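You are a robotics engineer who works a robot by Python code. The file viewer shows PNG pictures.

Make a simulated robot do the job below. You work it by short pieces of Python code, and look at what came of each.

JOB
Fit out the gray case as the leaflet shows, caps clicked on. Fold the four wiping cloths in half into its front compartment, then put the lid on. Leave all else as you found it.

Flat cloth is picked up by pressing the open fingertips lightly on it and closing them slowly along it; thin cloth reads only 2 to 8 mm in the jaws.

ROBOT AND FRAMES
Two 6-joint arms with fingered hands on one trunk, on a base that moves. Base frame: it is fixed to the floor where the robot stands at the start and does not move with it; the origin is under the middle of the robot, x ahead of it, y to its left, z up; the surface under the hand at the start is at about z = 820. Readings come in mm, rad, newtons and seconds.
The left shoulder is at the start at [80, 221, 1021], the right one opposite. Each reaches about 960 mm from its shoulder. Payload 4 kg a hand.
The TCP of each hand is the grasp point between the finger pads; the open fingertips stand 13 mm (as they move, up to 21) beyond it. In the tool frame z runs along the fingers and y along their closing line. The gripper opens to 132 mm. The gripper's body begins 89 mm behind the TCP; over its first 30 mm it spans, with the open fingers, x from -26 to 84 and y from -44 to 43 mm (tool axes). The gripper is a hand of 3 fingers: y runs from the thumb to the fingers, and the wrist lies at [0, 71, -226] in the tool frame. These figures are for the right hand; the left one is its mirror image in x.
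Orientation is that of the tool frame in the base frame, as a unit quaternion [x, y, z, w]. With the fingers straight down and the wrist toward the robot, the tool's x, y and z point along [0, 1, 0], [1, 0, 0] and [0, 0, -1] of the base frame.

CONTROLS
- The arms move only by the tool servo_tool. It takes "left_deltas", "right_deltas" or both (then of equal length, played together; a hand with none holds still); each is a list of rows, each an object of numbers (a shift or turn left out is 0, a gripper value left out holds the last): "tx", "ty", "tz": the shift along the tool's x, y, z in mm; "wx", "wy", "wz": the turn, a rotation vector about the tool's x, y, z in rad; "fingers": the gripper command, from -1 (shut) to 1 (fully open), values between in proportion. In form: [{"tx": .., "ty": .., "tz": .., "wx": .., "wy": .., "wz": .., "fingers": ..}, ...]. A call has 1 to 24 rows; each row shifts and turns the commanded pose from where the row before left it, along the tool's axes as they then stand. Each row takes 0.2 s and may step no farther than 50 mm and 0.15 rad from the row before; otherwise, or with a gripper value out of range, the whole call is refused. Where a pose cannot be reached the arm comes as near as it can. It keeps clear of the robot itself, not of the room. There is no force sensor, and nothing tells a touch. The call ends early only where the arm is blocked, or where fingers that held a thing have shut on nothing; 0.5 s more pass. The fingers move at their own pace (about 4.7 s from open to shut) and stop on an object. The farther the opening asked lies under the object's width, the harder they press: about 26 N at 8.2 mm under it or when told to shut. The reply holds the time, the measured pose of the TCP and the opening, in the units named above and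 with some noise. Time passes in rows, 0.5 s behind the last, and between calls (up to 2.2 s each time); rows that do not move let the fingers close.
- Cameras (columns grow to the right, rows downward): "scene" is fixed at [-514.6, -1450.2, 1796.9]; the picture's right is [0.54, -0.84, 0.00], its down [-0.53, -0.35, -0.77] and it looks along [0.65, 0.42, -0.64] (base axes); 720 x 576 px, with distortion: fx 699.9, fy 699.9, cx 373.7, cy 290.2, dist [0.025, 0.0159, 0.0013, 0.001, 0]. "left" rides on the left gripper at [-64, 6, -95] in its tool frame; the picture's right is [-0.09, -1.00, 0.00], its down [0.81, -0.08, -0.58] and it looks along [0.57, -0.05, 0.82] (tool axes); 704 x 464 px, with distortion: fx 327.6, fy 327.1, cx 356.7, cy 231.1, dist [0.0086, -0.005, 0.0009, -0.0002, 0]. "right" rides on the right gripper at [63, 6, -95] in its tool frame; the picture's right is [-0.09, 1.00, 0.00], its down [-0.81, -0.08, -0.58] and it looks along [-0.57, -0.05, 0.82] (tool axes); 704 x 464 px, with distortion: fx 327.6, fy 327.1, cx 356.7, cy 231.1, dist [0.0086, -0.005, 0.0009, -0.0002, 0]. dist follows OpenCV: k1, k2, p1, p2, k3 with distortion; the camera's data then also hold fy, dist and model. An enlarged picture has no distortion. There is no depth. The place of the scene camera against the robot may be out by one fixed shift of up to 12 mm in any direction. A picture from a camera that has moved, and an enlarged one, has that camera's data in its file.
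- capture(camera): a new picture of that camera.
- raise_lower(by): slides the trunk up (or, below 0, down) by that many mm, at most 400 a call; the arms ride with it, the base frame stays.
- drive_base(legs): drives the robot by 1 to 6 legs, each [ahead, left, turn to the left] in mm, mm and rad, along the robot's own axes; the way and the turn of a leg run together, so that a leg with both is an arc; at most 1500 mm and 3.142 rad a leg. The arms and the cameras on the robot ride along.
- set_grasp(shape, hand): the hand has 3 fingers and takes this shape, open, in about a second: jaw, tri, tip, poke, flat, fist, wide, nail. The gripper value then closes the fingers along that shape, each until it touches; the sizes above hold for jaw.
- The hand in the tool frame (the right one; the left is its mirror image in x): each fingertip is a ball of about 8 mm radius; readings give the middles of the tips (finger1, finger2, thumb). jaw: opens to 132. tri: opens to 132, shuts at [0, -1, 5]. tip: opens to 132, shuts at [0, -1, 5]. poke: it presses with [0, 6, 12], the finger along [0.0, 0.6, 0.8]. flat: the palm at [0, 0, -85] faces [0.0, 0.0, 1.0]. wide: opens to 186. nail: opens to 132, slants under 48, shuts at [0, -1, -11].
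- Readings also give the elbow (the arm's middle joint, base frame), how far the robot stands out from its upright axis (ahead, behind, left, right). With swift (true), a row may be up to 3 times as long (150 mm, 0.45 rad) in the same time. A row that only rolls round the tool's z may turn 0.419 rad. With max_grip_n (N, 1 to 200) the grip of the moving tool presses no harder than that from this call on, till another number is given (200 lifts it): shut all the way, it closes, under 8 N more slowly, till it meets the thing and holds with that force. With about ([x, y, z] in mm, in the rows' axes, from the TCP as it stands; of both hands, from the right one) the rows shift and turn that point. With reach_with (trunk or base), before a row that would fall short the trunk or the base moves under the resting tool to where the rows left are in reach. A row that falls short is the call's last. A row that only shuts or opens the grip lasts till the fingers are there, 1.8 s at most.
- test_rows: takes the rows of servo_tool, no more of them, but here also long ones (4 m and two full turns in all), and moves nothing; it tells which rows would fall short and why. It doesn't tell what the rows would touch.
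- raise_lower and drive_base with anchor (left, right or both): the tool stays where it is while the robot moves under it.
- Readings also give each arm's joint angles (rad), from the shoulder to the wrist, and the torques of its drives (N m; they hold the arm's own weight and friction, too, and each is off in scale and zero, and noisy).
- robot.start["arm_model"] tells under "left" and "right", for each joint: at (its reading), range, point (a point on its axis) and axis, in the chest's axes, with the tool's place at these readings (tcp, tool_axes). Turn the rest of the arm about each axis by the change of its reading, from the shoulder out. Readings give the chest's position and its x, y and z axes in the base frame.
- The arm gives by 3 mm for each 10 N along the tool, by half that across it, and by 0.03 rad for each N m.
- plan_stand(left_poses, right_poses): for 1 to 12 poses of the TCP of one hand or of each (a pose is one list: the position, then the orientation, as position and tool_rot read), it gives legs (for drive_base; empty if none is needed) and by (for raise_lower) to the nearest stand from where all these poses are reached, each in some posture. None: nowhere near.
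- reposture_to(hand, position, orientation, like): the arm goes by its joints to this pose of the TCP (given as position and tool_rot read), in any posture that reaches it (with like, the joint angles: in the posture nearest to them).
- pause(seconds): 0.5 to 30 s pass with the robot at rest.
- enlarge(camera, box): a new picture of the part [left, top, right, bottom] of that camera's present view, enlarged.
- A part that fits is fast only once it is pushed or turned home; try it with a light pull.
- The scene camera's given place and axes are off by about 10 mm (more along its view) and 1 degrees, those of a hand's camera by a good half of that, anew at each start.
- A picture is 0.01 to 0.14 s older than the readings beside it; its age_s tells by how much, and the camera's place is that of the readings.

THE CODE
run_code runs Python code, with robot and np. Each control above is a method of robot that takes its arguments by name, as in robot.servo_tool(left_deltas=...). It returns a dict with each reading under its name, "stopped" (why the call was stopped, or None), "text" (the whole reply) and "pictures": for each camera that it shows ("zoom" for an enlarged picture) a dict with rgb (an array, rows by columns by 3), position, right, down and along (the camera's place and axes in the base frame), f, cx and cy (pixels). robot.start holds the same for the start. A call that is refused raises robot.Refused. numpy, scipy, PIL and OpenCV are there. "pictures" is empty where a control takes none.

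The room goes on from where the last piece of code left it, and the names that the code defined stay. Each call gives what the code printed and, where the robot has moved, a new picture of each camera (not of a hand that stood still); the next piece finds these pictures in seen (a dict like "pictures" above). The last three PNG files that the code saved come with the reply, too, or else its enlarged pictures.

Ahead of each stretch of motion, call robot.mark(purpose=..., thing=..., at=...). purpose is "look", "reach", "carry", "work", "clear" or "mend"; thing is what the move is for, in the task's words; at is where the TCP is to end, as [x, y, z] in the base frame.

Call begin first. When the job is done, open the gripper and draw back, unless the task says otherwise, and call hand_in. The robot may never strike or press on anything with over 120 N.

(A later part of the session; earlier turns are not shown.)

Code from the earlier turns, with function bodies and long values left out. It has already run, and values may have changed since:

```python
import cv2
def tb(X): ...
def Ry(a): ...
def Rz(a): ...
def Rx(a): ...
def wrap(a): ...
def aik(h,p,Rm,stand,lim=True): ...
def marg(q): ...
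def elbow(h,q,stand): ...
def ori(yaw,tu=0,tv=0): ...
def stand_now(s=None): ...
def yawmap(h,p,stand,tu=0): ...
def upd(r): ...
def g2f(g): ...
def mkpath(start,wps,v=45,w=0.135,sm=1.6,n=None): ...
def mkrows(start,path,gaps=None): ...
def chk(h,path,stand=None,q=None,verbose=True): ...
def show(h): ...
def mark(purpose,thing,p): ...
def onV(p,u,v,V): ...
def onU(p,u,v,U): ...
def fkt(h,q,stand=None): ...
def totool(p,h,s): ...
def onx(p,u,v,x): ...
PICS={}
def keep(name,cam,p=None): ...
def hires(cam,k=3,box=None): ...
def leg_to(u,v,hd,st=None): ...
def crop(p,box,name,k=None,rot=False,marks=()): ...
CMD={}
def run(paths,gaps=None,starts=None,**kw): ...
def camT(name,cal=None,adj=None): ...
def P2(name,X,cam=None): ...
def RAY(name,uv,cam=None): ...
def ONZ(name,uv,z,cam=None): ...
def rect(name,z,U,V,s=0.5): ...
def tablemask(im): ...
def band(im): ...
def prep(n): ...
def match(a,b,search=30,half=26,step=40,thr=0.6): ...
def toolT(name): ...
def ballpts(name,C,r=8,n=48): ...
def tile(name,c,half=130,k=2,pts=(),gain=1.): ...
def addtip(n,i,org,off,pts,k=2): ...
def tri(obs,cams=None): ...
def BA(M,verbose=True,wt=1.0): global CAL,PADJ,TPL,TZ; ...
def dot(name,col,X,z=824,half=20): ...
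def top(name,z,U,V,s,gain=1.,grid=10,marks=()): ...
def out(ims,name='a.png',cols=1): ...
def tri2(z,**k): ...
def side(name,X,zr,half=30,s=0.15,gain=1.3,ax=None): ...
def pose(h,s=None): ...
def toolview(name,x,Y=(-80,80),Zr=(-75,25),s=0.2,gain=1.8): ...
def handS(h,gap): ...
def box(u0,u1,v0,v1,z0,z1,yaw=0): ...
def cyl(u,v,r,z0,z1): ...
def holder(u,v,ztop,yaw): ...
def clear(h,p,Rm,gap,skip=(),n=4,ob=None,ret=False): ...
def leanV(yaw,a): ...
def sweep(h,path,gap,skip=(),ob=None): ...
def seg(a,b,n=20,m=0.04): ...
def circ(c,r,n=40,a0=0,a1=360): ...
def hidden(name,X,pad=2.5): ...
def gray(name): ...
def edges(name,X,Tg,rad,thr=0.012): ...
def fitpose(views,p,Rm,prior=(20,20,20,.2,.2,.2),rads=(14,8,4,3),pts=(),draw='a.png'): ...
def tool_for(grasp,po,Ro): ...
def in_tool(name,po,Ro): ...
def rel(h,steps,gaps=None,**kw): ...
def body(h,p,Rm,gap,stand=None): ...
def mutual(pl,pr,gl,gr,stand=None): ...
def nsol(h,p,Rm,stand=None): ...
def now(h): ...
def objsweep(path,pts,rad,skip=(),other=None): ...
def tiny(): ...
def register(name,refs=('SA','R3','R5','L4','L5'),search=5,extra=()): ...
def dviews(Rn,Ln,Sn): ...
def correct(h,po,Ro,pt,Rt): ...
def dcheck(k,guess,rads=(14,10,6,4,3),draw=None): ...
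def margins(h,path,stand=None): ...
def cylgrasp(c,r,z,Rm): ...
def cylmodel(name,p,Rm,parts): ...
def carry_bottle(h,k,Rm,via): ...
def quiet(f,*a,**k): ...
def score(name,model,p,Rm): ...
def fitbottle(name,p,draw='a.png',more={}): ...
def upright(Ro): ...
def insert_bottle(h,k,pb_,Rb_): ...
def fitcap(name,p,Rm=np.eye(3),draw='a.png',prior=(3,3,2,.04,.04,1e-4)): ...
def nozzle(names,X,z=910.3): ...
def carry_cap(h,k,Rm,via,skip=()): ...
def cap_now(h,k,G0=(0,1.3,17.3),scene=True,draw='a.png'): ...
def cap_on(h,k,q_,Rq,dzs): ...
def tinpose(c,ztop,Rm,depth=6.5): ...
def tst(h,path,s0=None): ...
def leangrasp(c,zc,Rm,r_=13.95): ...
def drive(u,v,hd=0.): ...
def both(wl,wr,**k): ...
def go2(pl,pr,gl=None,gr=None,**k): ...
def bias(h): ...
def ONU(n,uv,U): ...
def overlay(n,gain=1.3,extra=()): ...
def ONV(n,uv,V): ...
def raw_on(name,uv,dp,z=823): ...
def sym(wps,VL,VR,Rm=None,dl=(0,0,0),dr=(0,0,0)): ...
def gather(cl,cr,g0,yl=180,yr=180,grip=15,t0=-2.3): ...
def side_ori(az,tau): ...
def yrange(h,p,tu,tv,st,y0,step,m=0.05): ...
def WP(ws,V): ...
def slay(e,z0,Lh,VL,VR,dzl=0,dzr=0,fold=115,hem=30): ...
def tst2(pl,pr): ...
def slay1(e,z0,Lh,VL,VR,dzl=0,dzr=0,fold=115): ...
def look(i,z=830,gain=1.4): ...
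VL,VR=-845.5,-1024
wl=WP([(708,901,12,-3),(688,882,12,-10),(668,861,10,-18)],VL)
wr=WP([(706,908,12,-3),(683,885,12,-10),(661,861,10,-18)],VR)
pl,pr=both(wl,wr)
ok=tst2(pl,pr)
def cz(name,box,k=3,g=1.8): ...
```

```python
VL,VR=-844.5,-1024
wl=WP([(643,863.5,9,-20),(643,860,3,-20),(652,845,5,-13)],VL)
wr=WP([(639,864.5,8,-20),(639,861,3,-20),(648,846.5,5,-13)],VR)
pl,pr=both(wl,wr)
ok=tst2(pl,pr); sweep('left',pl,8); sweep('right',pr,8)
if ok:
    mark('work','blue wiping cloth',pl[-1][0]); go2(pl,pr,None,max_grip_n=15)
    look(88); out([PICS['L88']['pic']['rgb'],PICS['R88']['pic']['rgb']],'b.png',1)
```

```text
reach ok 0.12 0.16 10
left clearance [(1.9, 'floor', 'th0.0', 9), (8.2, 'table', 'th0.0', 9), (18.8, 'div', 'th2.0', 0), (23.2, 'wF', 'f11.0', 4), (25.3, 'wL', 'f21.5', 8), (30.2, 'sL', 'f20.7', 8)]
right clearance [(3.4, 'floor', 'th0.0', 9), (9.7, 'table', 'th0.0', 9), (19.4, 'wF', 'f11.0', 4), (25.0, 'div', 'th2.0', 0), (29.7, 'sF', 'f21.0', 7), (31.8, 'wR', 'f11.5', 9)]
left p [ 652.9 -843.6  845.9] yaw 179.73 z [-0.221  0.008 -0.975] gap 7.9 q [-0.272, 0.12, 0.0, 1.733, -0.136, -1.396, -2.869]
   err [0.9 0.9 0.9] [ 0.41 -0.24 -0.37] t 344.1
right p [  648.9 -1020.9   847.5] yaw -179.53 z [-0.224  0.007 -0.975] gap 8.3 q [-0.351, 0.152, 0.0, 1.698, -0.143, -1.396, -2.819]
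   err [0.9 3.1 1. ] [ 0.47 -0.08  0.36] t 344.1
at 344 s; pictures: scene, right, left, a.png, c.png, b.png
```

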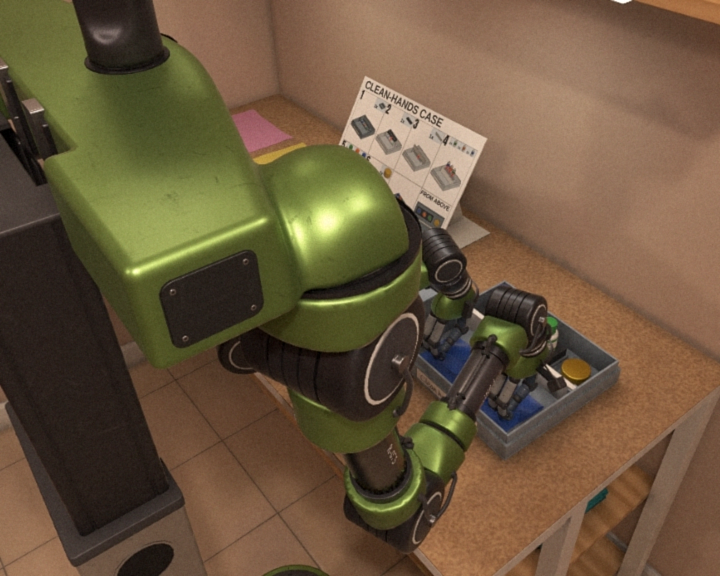

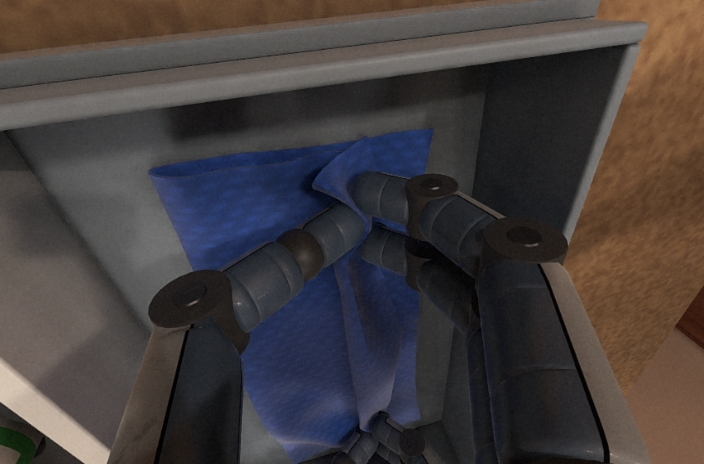

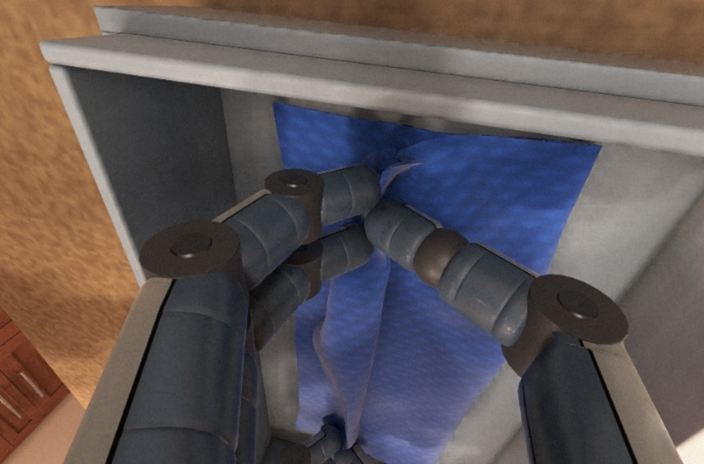

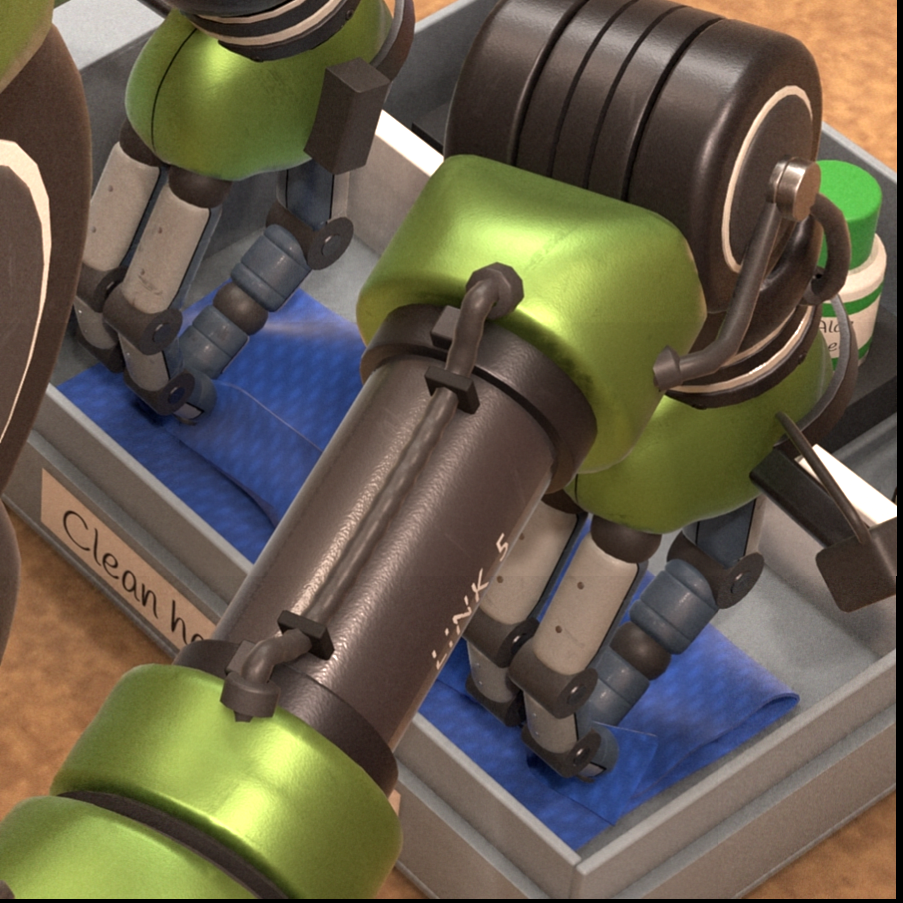

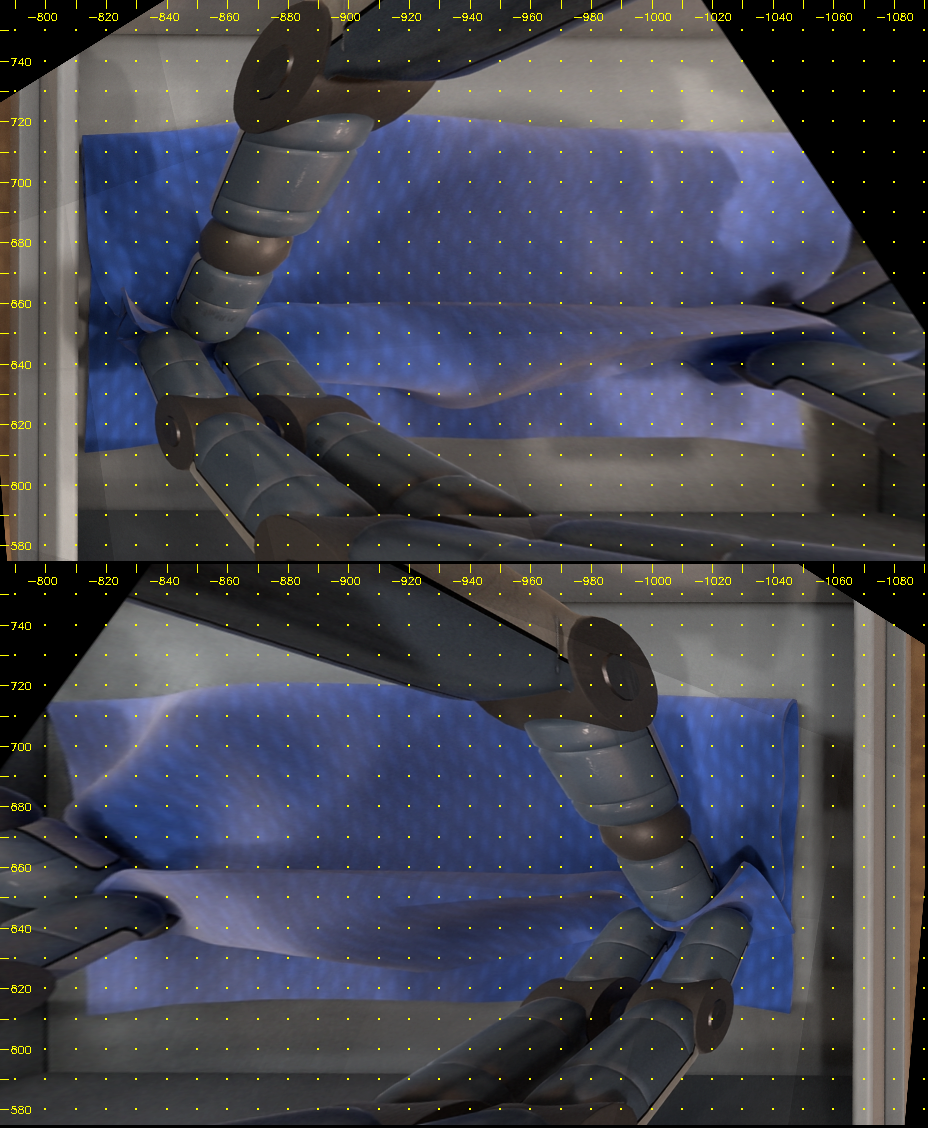

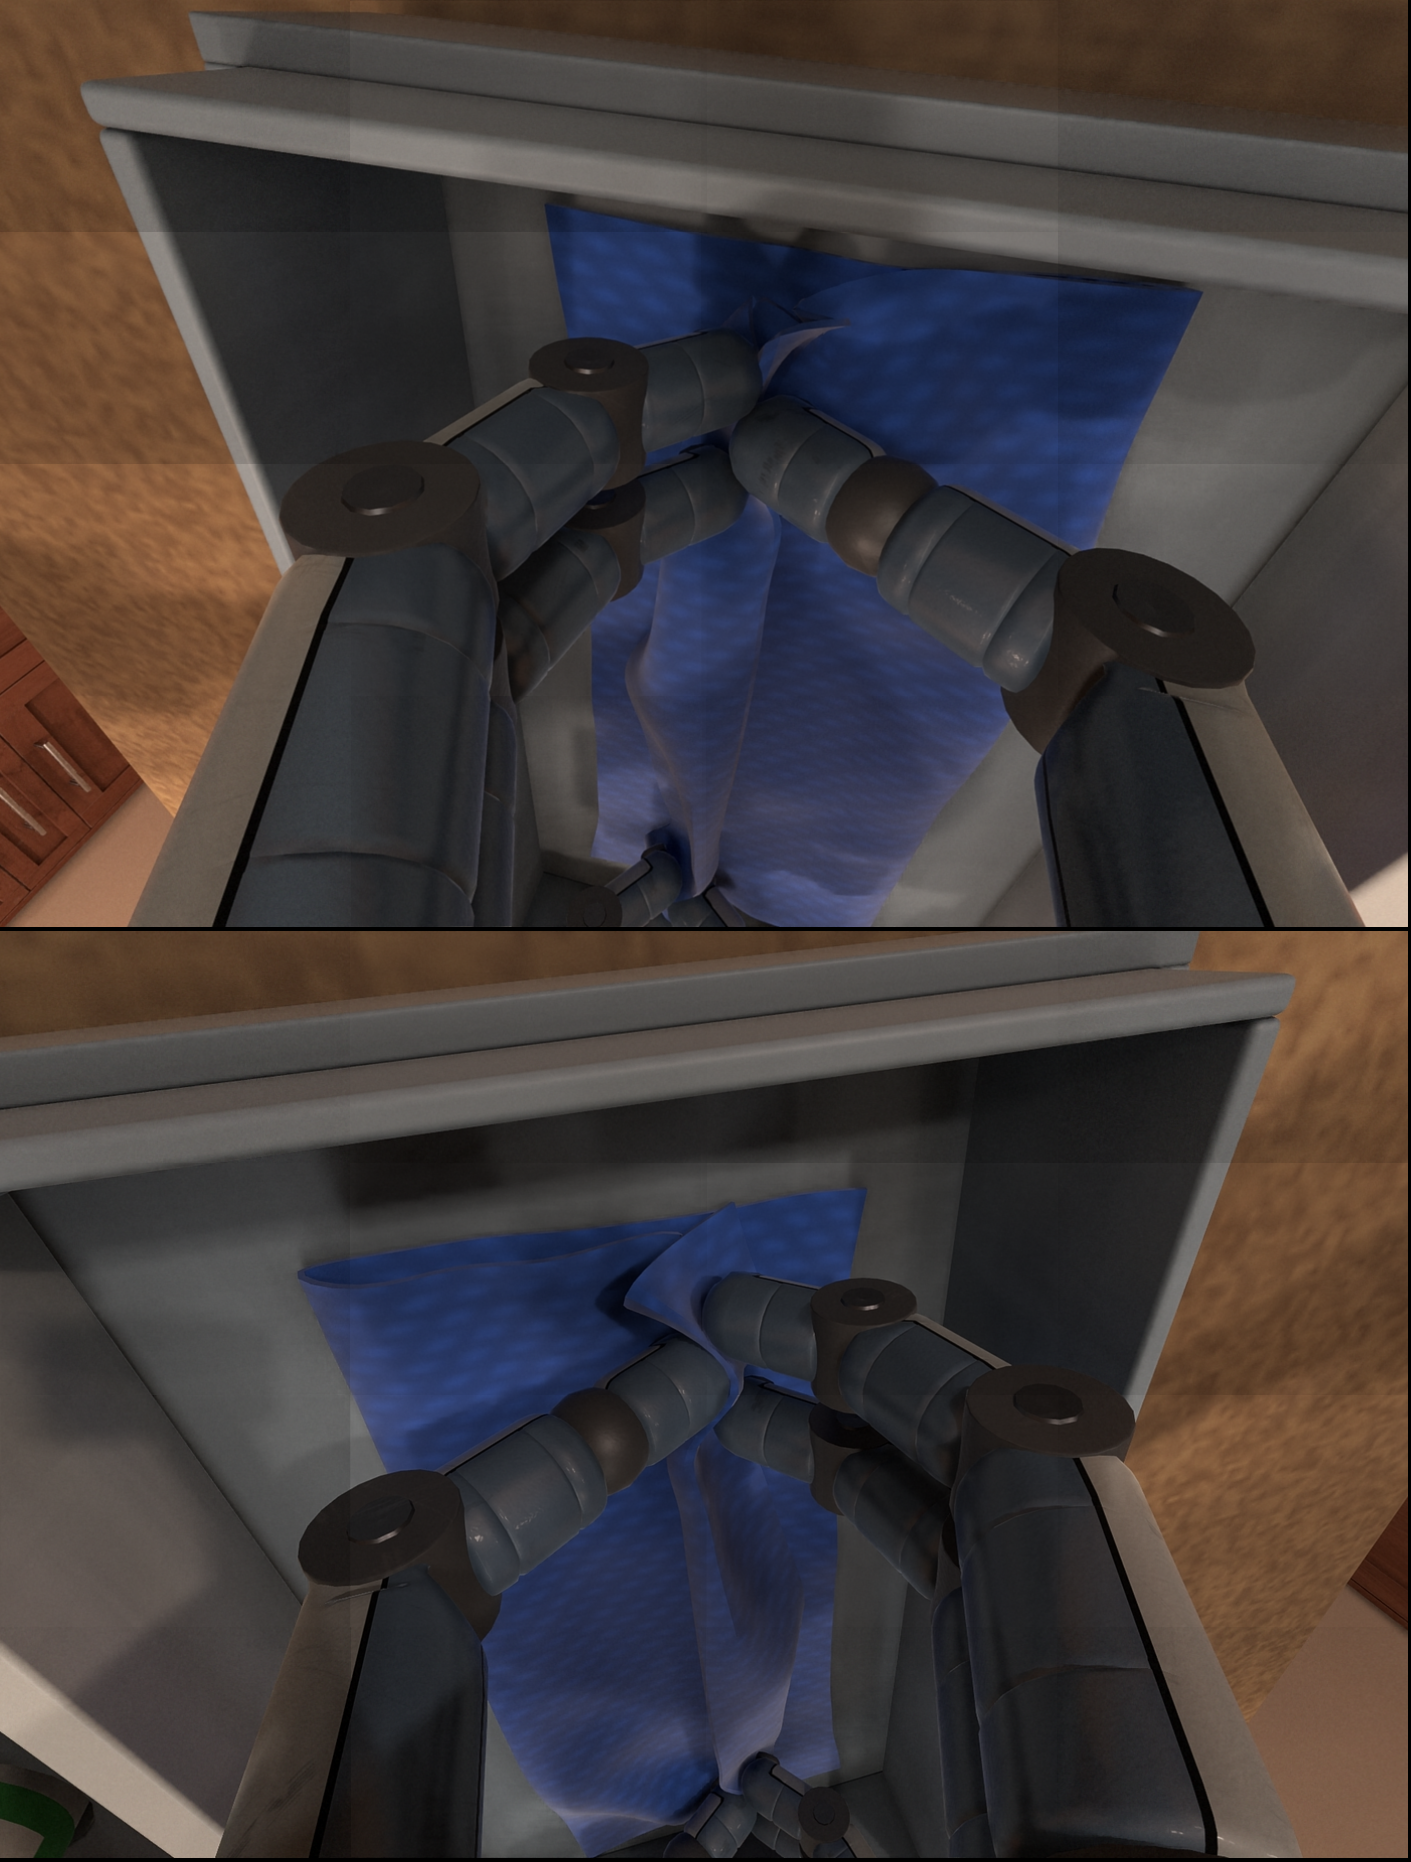

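```python
def rel_up(gap=26,dz=45,du=6):
    ps={}
    for h in ('left','right'):
        p,Rm=CMD[h]
        ps[h]=[(p+[0,0,0.5],Rm),(p+[-1,0,1.5],Rm),(p+[-2,0,3],Rm),(p+[-2,0,5],Rm),(p+[-2,0,10],Rm),(p+[0,0,22],Rm),(p+[du*0.7,0,dz-8],Rm),(p+[du,0,dz],Rm)]
    return ps['left'],ps['right']
pl,pr=rel_up()
G=[14,20,26,26,26,26,26,26]
ok=tst2(pl,pr); sweep('left',pl,G); sweep('right',pr,G)
if ok:
    mark('clear','blue wiping cloth',pl[-1][0]); go2(pl,pr,G)
    look(89); out([PICS['L89']['pic']['rgb'],PICS['R89']['pic']['rgb']],'b.png',1)
```

```text
reach ok 0.12 0.17 8
left clearance [(1.7, 'floor', 'th0.0', 0), (8.0, 'table', 'th0.0', 0), (18.5, 'wF', 'f11.5', 2), (25.3, 'wL', 'f21.5', 0), (26.2, 'sF', 'f11.0', 2), (30.2, 'sL', 'f20.7', 0)]
right clearance [(3.2, 'floor', 'th0.0', 0), (9.5, 'table', 'th0.0', 0), (14.6, 'wF', 'f11.3', 2), (23.1, 'sF', 'f11.0', 2), (31.9, 'wR', 'f11.5', 0), (34.5, 'div', 'th2.0', 1)]
left p [ 659.  -843.5  891. ] yaw 179.88 z [-0.219  0.007 -0.976] gap 25.6 q [-0.269, 0.162, 0.0, 1.815, -0.133, -1.517, -2.89]
   err [1. 1. 1.] [ 0.36 -0.33 -0.2 ] t 346.7
right p [  654.4 -1022.1   891.2] yaw -179.52 z [-0.225  0.008 -0.974] gap 25.7 q [-0.344, 0.19, 0.0, 1.78, -0.138, -1.515, -2.84]
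   err [ 0.4  1.9 -0.3] [0.53 0.02 0.36] t 346.7
at 347 s; pictures: scene, right, left, a.png, c.png, b.png
```

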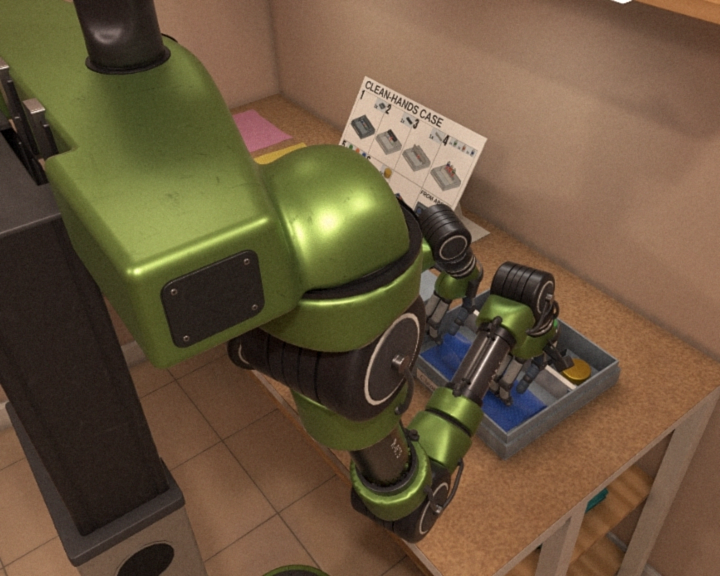

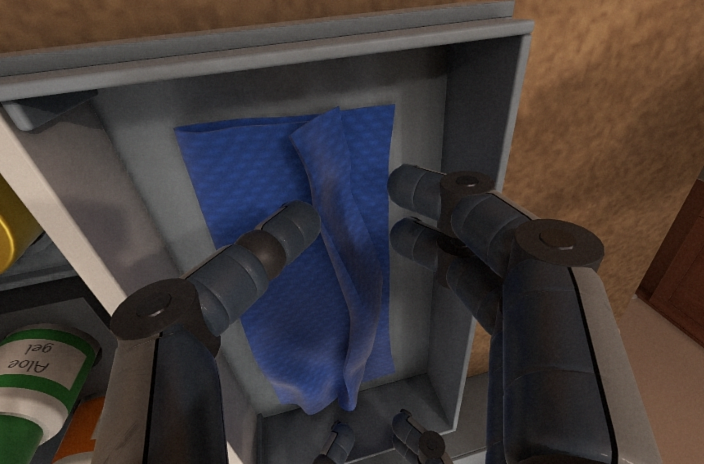

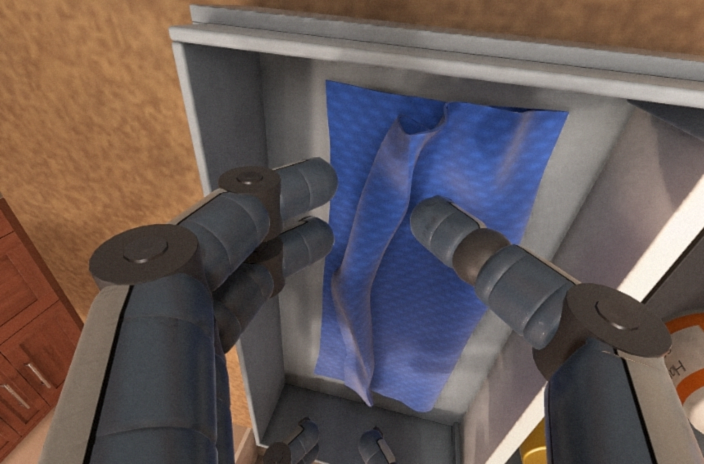

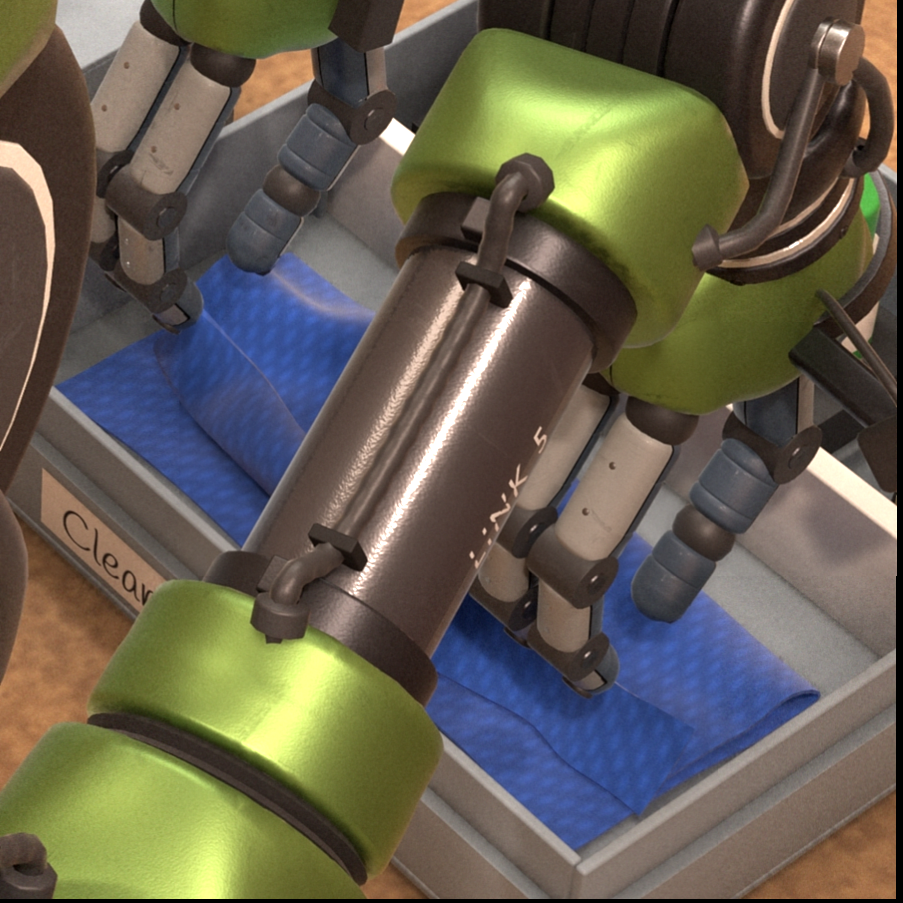

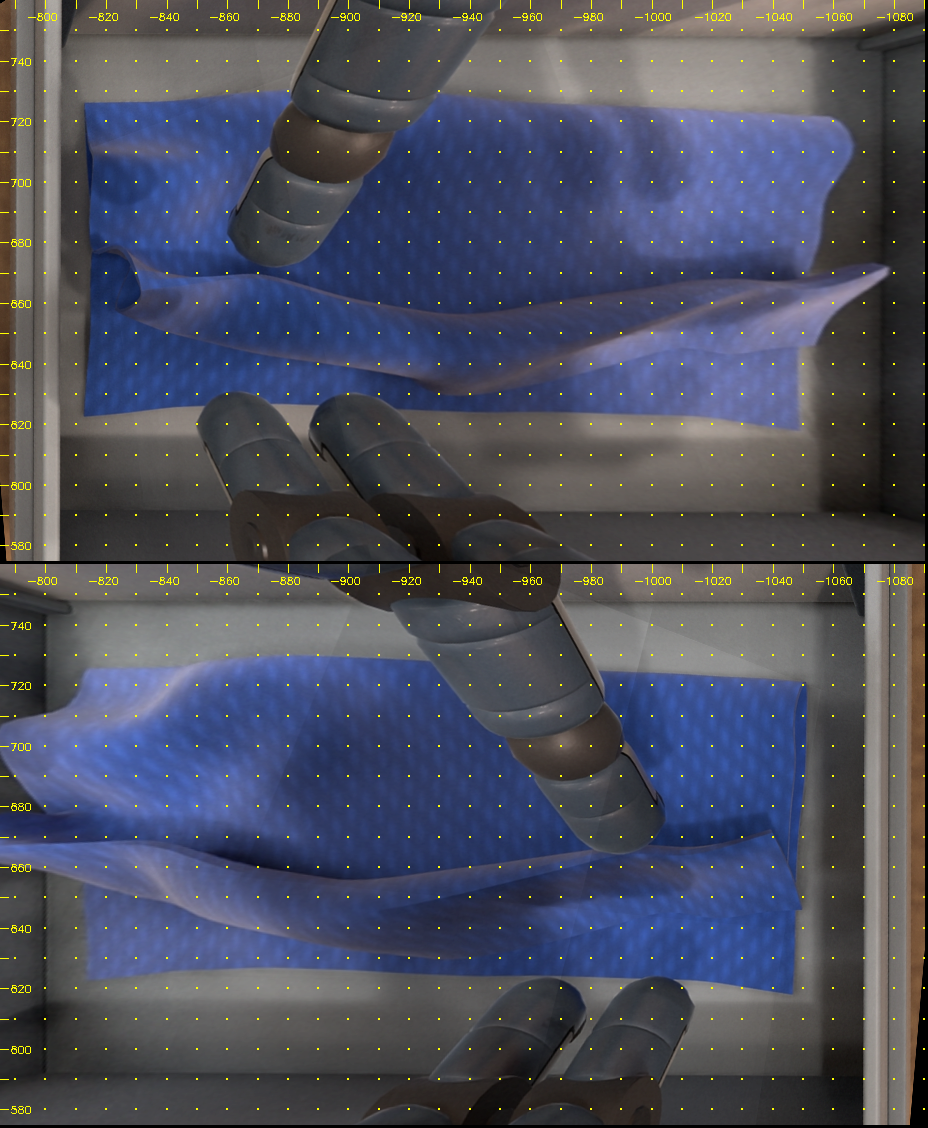

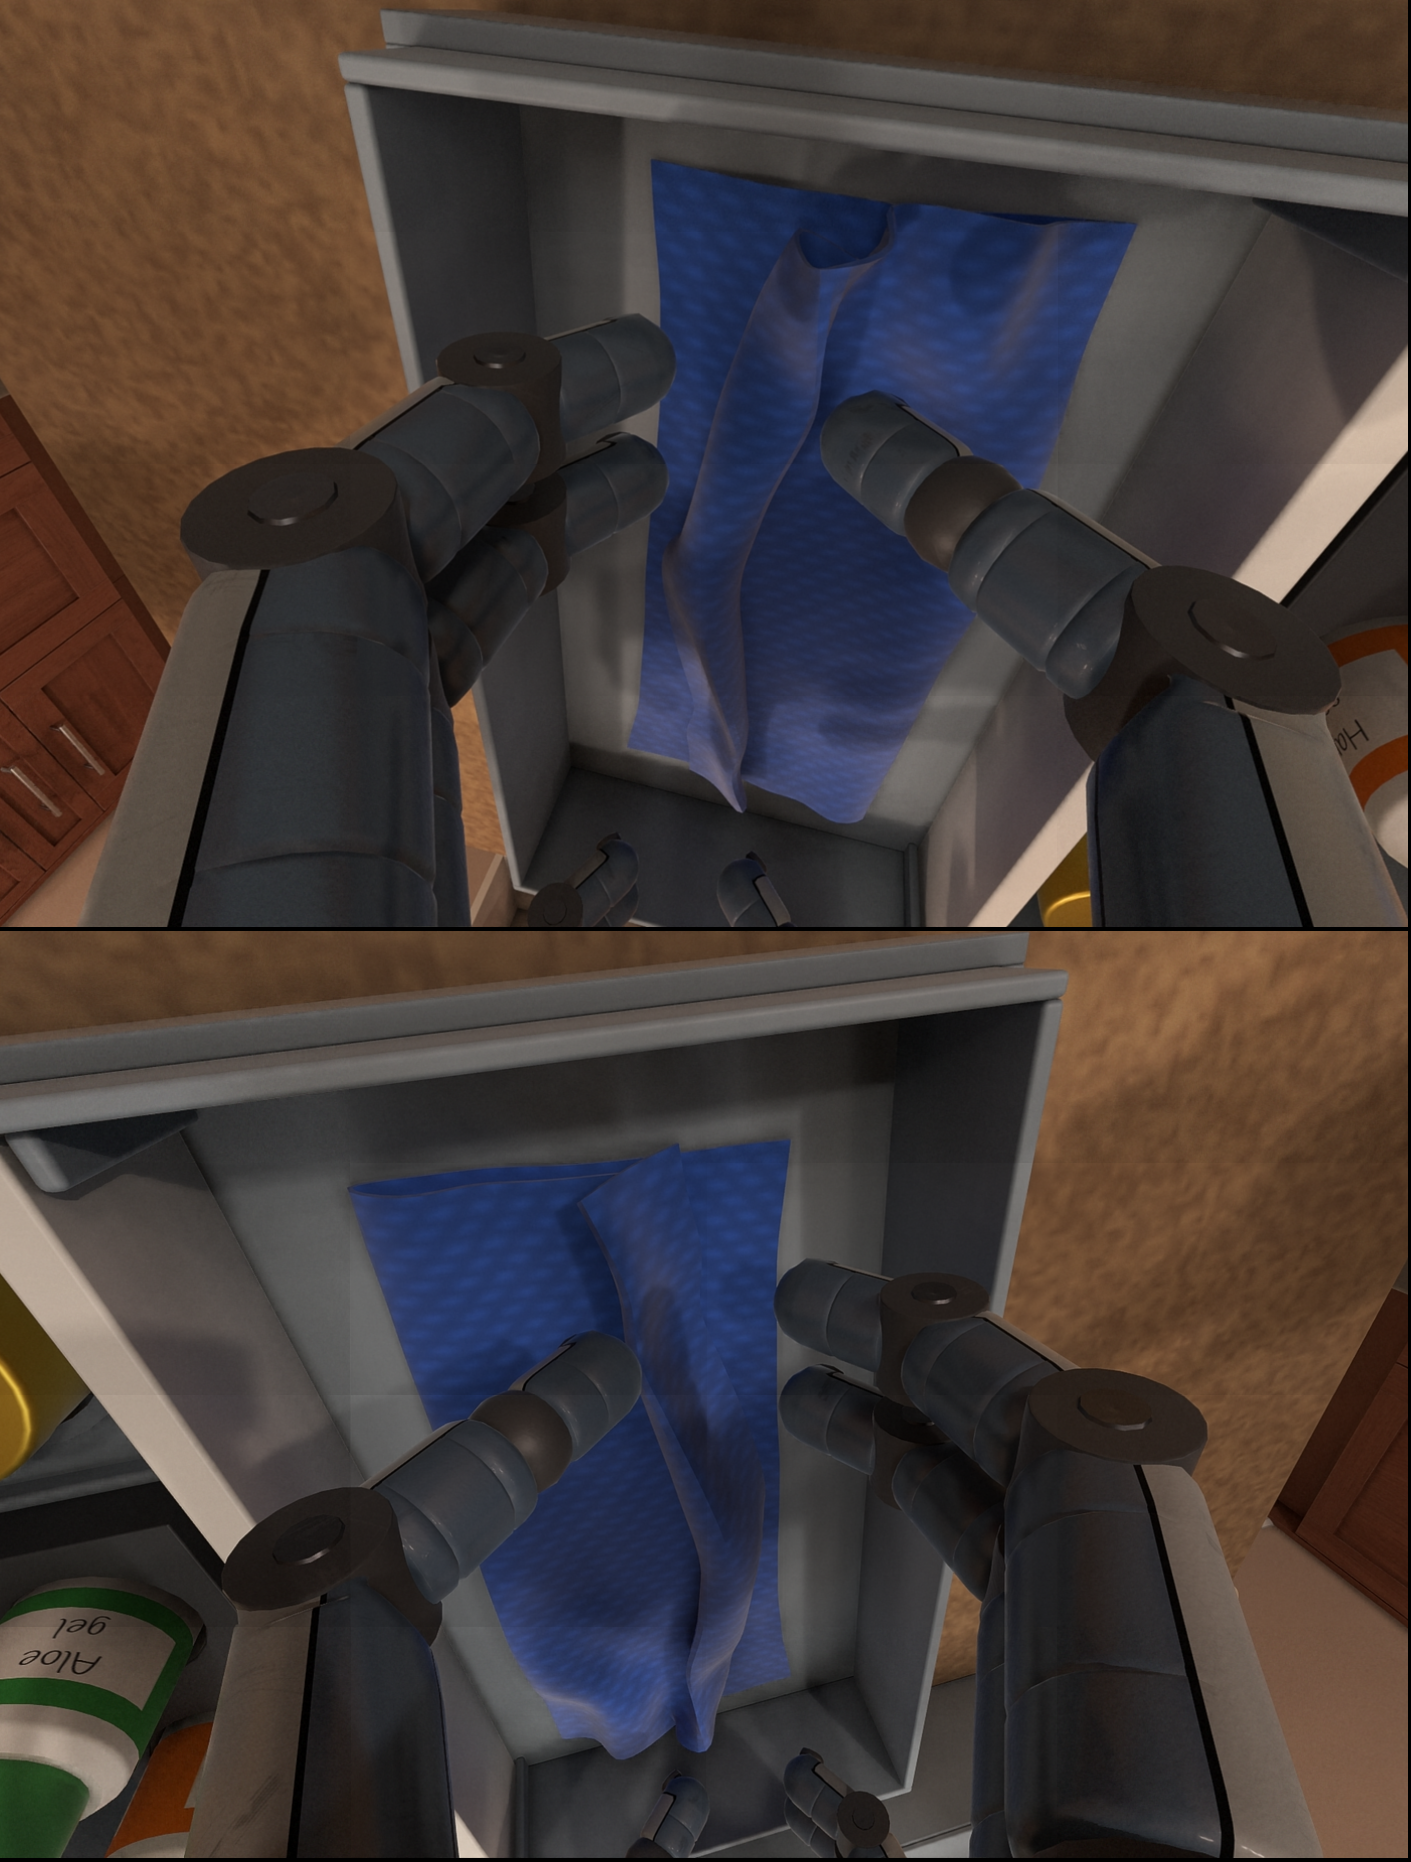

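```python
for k,v in PICS.items():
    t=v['st'].get('time')
    if t and t>195:
        h='left' if k[0]=='L' else 'right'
        try:
            st=v['st']; 
            print(k,round(t,1),v['pic']['rgb'].shape[:2],np.round(tb(st[h]['position']),0) if h in st else '',st[h].get('opening') if h in st else '')
        except Exception as e:
            print(k,t,list(st.keys())[:20]); break
```

```text
Traceback (most recent call last):
  File "code170", line 2, in <module>
    t=v['st'].get('time')
      ^^^^^^^^^^^
AttributeError: 'NoneType' object has no attribute 'get'
at 347 s; pictures: none, as the robot has not moved
```

```python
def info(n):
    st=PICS[n]['st']
    return n,round(st['time'],1),[(np.round(pose(h,st)[0],1).tolist(),st[h+'_finger_gap'],np.round(pose(h,st)[1][:,2],3).tolist()) for h in ('left','right')]
for n in ['S44','L45','S46','S47','S48','S49','S50','S51','S52','S53','L54','R56','R57','S58','S60','L61','S62','S63','S64']: print(info(n))
def g(n,gain=1.6,w=None):
    im=np.clip(np.asarray(PICS[n]['pic']['rgb'])*float(gain),0,255).astype(np.uint8)
    if w: im=cv2.resize(im,None,fx=w/im.shape[1],fy=w/im.shape[1],interpolation=cv2.INTER_AREA)
    im=im.copy(); cv2.putText(im,n,(5,20),cv2.FONT_HERSHEY_SIMPLEX,0.6,(255,255,0),2); return im
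out([g(n,1.3,700) for n in ('S46','S47','S48','S49')],'a.png',2)
out([g(n,1.3,700) for n in ('L45','R45','L47','R47')],'b.png',2)
out([g(n,1.3,500) for n in ('S50','L50','R50','S51','S52','S53')],'c.png',3)
```

```text
('S44', 195.0, [([599.9, -764.1, 985.0], 37.1, [0.001, 0.002, -1.0]), ([600.1, -954.7, 985.8], 35.8, [-0.0, 0.003, -1.0])])
('L45', 199.5, [([499.1, 42.4, 985.3], 37.1, [-0.001, 0.003, -1.0]), ([502.7, -147.1, 985.0], 35.8, [-0.002, 0.004, -1.0])])
('S46', 204.8, [([505.5, 28.8, 834.1], 0.0, [0.0, -0.003, -1.0]), ([504.6, -150.9, 834.5], 0.0, [0.001, 0.002, -1.0])])
('S47', 206.3, [([506.4, 28.7, 848.5], 79.6, [0.0, -0.003, -1.0]), ([504.5, -150.6, 848.2], 79.9, [0.001, 0.002, -1.0])])
('S48', 210.6, [([503.9, 27.4, 835.1], 53.9, [0.002, -0.001, -1.0]), ([505.5, -151.7, 835.4], 53.3, [0.004, 0.002, -1.0])])
('S49', 212.3, [([503.4, 28.0, 834.4], 23.3, [0.0, -0.003, -1.0]), ([504.2, -152.1, 834.8], 20.6, [0.001, 0.002, -1.0])])
('S50', 216.1, [([503.4, 27.3, 1000.5], 10.4, [0.0, -0.003, -1.0]), ([502.9, -152.4, 999.6], 7.7, [0.001, 0.002, -1.0])])
('S51', 223.4, [([608.9, -863.0, 1042.6], 10.4, [0.004, 0.002, -1.0]), ([607.6, -1041.7, 1068.0], 7.6, [0.002, -0.001, -1.0])])
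('S52', 227.0, [([589.7, -847.4, 944.2], 10.3, [-0.003, 0.002, -1.0]), ([589.3, -1025.8, 950.1], 7.4, [-0.001, 0.006, -1.0])])
('S53', 229.9, [([649.8, -847.3, 870.2], 10.3, [-0.005, 0.003, -1.0]), ([652.7, -1025.3, 869.8], 7.4, [0.001, 0.004, -1.0])])
('L54', 235.4, [([684.0, -847.1, 851.1], 10.3, [-0.003, 0.002, -1.0]), ([687.9, -1025.1, 850.6], 7.4, [0.001, 0.004, -1.0])])
('R56', 237.3, [([683.2, -847.3, 850.7], 10.3, [-0.003, 0.002, -1.0]), ([690.7, -1025.1, 843.0], 15.6, [-0.0, 0.003, -1.0])])
('R57', 238.8, [([683.2, -847.3, 850.8], 10.3, [-0.003, 0.002, -1.0]), ([687.5, -1025.2, 844.2], 0.0, [-0.044, 0.004, -0.999])])
('S58', 238.8, [([683.2, -847.3, 850.8], 10.3, [-0.003, 0.002, -1.0]), ([687.5, -1025.2, 844.2], 0.0, [-0.044, 0.004, -0.999])])
('S60', 241.7, [([612.6, -849.4, 940.3], 10.3, [-0.003, 0.002, -1.0]), ([612.0, -1023.5, 953.8], 0.0, [-0.003, 0.007, -1.0])])
('L61', 246.8, [([531.0, -846.9, 853.2], 10.3, [-0.006, 0.002, -1.0]), ([530.6, -1025.6, 853.6], 0.0, [-0.001, 0.008, -1.0])])
('S62', 250.5, [([594.1, -855.3, 923.2], 10.4, [-0.003, 0.002, -1.0]), ([593.8, -1019.7, 989.3], 0.0, [-0.001, 0.006, -1.0])])
('S63', 253.9, [([680.0, -846.1, 849.3], 10.4, [0.004, 0.002, -1.0]), ([679.7, -1011.1, 912.9], 0.0, [-0.003, 0.007, -1.0])])
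('S64', 256.3, [([703.4, -846.0, 935.4], 17.9, [0.006, 0.001, -1.0]), ([679.8, -1011.4, 913.1], 0.0, [-0.003, 0.007, -1.0])])
at 347 s; pictures: a.png, b.png, c.png
```

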